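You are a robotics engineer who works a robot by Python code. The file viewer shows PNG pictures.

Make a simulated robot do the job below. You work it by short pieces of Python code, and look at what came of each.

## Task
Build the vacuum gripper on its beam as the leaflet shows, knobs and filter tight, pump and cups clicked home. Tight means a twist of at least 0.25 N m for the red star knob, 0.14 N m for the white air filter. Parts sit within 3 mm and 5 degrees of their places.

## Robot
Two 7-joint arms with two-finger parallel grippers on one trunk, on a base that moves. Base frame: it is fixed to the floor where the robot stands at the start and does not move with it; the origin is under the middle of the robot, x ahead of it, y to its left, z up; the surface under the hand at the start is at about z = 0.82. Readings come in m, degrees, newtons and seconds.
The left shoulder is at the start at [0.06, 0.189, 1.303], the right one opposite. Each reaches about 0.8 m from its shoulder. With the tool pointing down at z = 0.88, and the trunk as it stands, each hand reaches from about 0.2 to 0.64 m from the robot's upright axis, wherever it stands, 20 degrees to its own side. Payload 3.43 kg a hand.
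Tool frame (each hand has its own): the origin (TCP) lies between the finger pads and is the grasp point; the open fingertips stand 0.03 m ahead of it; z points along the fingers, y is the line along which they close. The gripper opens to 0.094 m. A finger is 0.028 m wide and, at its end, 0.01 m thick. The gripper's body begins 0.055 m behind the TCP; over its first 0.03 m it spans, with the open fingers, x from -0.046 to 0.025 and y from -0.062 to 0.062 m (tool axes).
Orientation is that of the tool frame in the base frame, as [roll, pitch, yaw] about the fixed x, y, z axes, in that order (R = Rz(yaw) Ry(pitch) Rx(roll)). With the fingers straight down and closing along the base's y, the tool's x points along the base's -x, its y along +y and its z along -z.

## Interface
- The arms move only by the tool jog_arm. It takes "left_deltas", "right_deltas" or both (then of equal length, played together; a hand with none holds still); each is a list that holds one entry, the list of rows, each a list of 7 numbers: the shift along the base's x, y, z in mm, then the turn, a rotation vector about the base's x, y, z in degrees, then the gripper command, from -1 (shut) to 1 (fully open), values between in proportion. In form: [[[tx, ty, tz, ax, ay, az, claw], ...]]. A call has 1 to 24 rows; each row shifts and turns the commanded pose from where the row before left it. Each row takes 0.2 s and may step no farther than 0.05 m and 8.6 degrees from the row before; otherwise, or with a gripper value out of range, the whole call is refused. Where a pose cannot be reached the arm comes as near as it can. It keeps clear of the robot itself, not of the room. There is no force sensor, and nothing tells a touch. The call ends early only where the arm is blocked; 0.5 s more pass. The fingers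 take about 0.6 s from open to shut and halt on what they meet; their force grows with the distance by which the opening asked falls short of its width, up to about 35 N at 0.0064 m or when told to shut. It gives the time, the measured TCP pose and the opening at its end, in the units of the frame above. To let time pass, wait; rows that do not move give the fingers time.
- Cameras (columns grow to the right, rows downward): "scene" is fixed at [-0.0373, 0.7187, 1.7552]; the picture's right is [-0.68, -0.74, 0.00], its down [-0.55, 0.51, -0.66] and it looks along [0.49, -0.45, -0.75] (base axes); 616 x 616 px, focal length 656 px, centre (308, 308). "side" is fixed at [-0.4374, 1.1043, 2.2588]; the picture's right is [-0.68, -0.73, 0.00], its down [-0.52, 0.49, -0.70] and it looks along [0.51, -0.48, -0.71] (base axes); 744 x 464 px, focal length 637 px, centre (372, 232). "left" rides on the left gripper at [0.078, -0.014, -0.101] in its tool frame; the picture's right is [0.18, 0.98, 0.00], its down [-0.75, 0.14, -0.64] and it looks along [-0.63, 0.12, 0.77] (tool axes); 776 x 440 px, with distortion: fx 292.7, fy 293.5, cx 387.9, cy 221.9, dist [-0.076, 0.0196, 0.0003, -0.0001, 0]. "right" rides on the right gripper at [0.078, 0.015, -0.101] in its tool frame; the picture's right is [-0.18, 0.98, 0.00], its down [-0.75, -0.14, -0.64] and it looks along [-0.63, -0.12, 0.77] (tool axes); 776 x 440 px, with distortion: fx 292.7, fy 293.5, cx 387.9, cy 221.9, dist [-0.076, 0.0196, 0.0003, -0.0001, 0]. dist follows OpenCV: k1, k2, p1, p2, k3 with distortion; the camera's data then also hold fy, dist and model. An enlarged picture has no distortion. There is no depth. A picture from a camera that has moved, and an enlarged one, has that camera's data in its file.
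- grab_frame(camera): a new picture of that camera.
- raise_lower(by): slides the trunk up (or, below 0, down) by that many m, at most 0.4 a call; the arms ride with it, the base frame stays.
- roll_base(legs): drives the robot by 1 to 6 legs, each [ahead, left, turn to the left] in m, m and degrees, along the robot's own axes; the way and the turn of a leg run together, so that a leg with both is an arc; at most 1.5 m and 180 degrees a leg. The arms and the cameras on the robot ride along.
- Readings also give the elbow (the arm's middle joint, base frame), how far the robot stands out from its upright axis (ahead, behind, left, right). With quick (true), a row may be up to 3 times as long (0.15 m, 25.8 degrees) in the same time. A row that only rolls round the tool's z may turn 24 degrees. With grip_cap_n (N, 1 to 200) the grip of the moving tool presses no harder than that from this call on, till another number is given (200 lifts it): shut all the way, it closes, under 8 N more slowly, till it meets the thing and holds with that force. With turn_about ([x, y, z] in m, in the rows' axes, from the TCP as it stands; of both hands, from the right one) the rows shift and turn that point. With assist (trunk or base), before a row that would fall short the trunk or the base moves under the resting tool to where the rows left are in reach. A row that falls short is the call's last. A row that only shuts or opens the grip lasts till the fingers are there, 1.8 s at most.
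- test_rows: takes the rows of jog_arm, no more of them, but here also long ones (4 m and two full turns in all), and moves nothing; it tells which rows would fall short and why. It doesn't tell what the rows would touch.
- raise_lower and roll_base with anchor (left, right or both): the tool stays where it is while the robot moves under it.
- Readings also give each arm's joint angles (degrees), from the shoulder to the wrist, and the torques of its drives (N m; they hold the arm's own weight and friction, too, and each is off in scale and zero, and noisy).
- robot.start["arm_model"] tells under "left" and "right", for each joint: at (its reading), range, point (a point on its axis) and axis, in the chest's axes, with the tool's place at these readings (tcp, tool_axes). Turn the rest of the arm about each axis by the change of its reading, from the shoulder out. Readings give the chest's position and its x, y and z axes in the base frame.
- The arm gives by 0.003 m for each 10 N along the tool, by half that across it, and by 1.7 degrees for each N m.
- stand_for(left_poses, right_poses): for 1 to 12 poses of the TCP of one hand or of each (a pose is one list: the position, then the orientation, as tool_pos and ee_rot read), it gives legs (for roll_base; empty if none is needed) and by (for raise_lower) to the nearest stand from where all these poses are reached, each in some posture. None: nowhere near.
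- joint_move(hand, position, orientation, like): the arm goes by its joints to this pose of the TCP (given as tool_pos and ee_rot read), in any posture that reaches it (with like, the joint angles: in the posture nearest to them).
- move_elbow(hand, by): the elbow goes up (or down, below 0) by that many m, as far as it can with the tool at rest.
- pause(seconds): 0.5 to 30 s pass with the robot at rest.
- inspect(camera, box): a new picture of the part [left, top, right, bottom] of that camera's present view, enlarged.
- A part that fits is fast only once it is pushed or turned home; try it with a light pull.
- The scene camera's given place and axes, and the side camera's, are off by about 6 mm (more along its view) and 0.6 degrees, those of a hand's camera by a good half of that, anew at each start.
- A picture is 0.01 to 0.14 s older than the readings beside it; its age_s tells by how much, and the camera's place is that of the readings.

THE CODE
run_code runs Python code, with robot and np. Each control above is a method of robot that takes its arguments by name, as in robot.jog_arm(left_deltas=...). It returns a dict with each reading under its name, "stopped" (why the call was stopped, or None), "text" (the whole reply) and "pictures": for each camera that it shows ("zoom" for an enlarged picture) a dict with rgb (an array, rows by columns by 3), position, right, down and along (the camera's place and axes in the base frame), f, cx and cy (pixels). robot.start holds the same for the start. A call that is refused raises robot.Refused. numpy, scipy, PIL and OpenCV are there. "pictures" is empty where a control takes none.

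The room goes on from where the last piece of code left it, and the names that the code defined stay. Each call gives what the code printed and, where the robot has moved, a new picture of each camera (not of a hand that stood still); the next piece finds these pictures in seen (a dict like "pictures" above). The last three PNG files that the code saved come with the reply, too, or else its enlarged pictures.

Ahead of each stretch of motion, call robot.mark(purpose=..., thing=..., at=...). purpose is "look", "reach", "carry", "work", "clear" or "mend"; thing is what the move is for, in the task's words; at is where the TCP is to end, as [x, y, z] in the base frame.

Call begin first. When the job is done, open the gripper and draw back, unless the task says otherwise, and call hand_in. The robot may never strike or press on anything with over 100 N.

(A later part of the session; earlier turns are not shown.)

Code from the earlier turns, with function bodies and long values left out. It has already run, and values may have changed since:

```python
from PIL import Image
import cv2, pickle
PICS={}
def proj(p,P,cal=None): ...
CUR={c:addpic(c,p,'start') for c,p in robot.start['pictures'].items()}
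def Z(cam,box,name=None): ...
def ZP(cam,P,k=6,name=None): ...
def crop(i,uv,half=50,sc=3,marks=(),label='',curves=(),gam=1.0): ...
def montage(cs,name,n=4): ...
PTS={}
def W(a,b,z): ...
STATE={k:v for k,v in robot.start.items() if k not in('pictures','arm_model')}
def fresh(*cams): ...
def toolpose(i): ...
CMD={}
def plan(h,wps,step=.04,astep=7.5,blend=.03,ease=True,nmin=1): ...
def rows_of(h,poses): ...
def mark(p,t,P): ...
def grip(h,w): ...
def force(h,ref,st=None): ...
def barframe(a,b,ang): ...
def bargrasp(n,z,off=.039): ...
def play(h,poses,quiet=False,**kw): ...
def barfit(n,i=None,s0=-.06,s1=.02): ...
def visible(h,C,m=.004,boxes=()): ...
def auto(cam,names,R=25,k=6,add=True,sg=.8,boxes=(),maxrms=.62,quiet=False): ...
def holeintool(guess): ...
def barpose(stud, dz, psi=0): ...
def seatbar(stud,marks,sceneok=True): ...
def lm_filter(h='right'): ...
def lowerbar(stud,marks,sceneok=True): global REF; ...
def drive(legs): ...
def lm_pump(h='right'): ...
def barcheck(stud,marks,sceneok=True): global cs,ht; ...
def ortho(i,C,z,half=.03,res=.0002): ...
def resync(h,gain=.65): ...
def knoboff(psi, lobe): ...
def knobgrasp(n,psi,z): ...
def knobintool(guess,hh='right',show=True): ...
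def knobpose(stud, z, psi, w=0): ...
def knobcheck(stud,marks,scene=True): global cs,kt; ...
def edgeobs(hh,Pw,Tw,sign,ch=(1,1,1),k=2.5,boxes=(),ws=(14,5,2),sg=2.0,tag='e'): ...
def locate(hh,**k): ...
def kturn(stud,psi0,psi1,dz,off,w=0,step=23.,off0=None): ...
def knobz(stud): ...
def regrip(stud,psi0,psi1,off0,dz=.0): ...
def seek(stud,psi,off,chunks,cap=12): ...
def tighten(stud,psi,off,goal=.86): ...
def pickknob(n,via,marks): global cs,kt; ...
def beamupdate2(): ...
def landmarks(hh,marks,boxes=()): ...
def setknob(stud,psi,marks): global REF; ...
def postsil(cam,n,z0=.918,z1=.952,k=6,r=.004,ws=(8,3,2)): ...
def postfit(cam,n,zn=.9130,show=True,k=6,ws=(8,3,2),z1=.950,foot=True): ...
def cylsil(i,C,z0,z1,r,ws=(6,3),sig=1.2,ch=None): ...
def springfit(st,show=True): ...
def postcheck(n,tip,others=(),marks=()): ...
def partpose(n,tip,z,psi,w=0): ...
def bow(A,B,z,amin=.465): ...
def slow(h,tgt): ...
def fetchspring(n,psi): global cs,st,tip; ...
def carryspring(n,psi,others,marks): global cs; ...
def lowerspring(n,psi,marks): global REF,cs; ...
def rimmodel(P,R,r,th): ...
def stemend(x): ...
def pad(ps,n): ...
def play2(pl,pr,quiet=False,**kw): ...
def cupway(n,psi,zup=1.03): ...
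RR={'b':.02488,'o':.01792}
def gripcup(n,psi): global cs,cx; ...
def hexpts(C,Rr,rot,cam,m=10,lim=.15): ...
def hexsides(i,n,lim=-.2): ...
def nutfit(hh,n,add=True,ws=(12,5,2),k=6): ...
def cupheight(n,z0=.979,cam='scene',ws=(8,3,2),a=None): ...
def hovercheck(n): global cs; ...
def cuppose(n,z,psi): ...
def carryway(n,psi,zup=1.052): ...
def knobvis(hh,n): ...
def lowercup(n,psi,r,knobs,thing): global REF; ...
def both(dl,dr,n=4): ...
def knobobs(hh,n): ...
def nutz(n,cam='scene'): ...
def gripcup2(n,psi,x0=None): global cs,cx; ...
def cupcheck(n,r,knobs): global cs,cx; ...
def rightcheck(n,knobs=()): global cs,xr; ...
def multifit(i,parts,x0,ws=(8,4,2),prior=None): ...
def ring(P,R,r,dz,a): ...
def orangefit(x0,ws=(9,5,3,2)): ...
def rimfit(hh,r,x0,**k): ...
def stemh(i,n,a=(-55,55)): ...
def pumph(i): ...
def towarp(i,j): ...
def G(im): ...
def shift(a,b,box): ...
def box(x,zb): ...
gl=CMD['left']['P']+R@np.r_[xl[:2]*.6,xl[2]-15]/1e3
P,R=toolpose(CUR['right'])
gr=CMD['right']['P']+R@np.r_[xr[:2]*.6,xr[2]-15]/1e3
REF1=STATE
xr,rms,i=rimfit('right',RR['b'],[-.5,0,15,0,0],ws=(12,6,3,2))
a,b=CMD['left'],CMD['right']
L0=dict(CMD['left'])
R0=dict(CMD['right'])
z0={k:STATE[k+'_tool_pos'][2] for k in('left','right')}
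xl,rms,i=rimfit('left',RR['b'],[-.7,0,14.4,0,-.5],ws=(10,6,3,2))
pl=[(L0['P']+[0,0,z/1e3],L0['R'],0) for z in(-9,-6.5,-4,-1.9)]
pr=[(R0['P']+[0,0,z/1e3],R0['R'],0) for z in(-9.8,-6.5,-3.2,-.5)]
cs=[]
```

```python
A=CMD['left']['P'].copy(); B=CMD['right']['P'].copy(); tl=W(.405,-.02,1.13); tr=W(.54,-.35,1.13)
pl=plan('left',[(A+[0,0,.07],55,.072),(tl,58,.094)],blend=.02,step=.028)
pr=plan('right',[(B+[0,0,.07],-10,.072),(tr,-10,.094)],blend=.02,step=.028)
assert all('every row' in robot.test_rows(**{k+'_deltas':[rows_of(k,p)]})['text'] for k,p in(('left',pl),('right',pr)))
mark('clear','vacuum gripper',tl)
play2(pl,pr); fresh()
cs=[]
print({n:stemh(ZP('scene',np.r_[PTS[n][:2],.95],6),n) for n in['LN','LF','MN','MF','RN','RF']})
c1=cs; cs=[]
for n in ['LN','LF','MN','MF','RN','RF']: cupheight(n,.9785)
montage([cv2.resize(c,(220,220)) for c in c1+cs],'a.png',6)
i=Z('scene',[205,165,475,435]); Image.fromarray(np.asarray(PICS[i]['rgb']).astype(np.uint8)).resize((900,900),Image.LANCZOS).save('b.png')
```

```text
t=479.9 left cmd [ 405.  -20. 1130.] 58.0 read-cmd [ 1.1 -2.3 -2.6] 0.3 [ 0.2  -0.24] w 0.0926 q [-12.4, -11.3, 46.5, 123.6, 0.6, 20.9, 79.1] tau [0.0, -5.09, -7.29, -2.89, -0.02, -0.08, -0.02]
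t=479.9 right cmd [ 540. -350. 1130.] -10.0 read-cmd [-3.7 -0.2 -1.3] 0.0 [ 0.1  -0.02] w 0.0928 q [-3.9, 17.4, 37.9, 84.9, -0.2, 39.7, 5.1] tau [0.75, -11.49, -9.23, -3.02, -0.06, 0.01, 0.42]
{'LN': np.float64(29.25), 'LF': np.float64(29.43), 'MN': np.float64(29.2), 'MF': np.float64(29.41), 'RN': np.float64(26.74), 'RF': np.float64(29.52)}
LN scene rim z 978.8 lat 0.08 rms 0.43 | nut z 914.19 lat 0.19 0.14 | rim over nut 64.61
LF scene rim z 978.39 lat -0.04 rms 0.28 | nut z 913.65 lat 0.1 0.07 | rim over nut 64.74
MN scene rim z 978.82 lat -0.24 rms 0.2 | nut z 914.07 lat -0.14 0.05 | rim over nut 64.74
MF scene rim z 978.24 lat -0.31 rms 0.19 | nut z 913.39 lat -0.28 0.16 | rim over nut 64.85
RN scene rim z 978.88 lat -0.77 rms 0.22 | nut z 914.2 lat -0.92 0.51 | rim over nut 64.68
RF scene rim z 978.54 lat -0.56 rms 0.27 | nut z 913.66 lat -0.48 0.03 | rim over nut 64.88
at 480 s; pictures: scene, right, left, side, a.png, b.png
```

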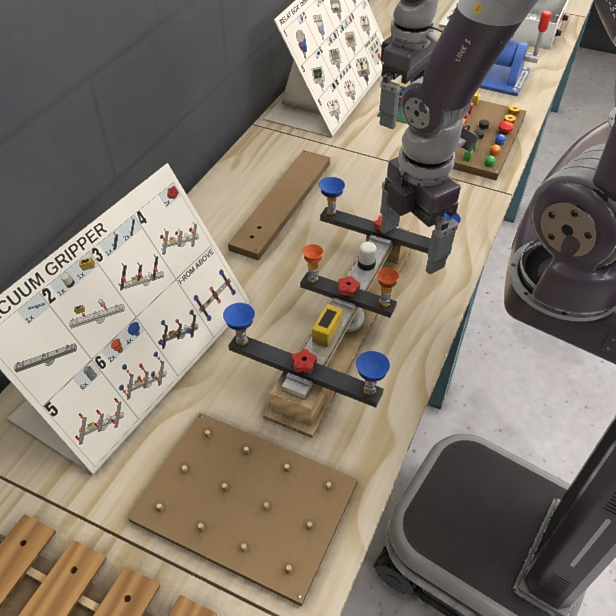

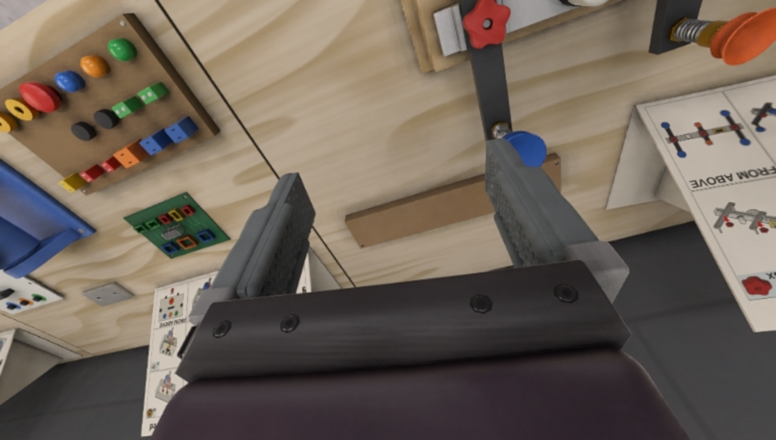

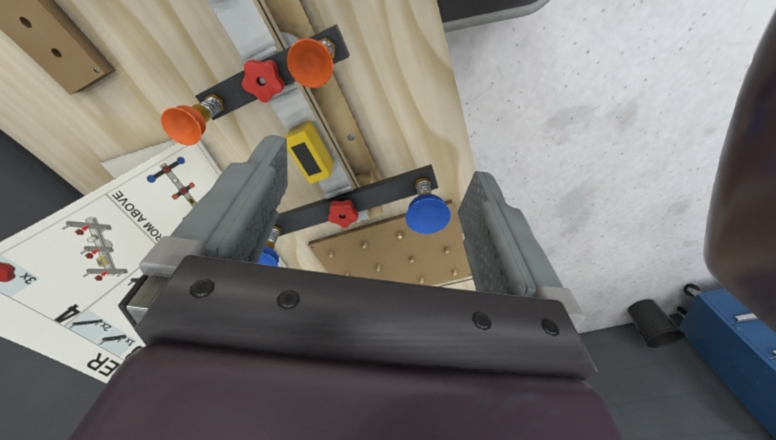

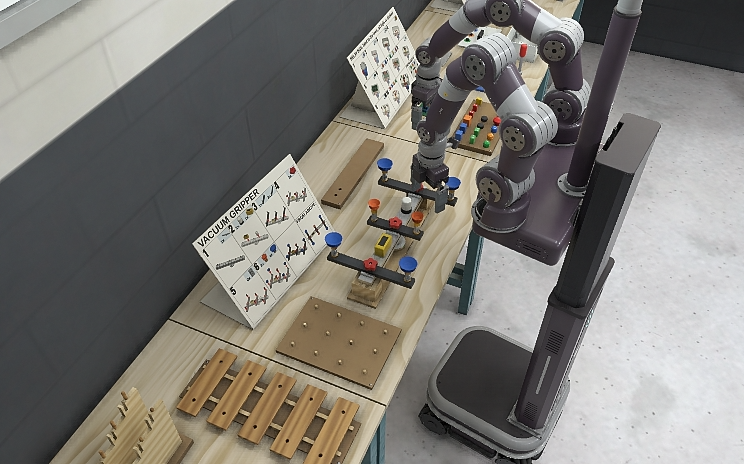

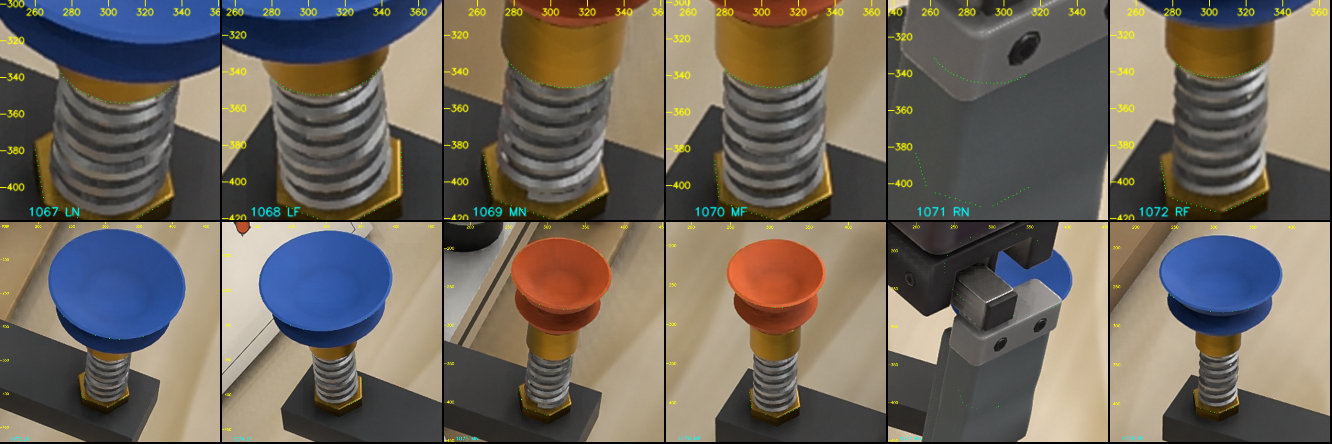

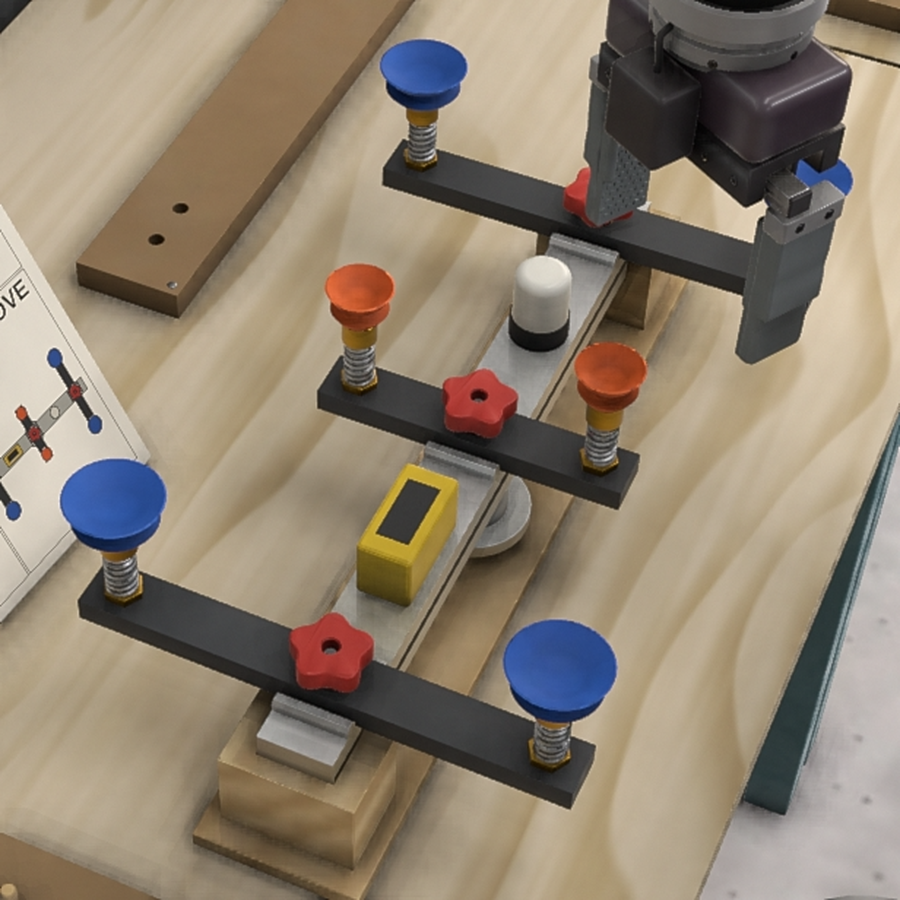

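```python
a=np.asarray(robot.start['pictures']['side']['rgb']).astype(np.uint8); b=np.asarray(PICS[CUR['side']]['rgb']).astype(np.uint8)
montage([a,b],'a.png',2)
full=[i_ for i_,p in PICS.items() if p['cam']=='scene' and p['f']<700 and 590<i_<730]; print(full)
last=[i_ for i_,p in PICS.items() if p['cam']=='scene' and p['f']<700 and 1055<i_<1064][-1]
o=[]
for ids in([705,705,705],[CUR['scene'],CUR['scene'],last]):
    for i_,k in zip(ids,['KL','KM','KR']):
        if i_ not in PICS or PICS[i_]['cam']!='scene': i_=min(full,key=lambda z:abs(z-705))
        o.append(crop(i_,proj(i_,PTS[k]),half=18,sc=7,label=k))
montage(o,'b.png',3)
```

```text
[596, 607, 614, 622, 628, 645, 664, 687, 706]
at 480 s; pictures: a.png, b.png
```

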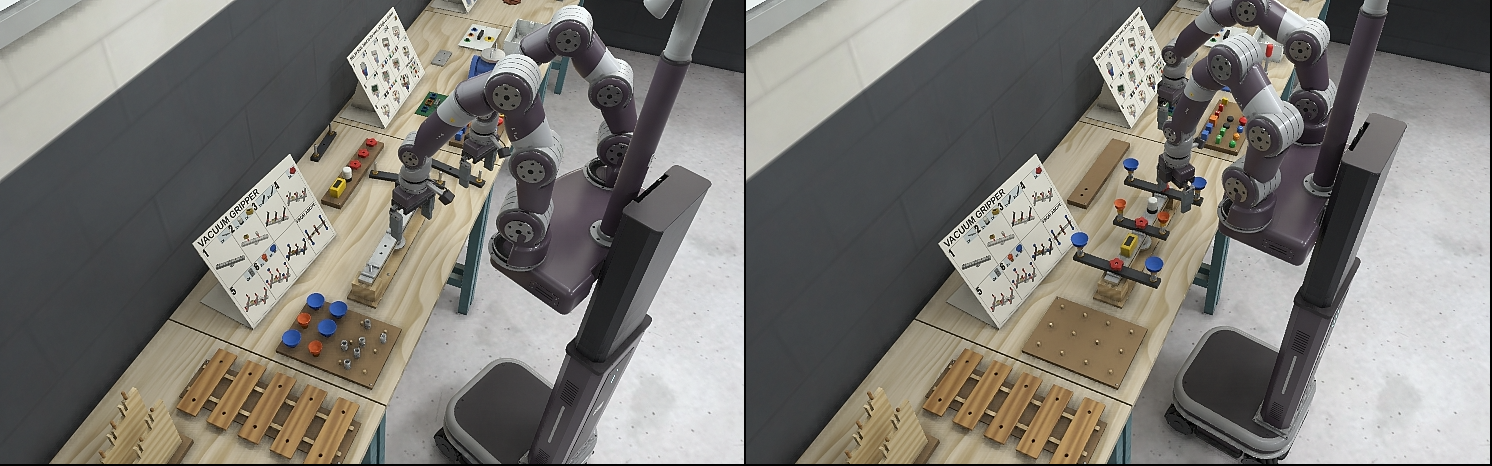

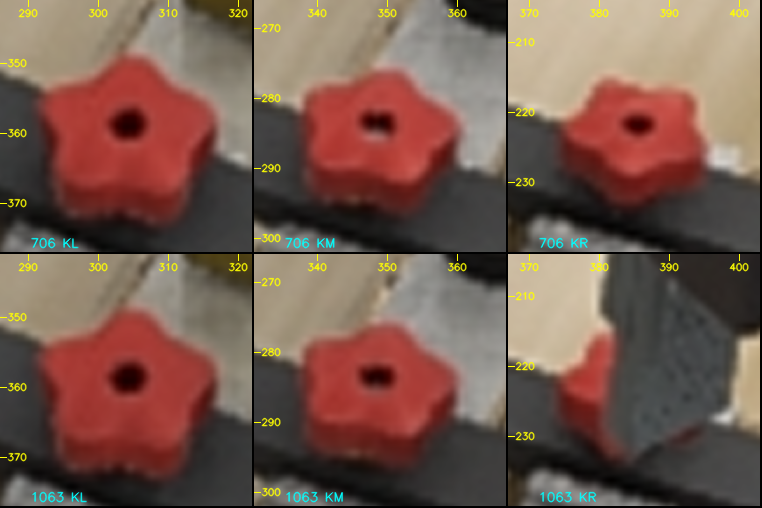

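Request:
hand_in()

```text
Handed in.
```

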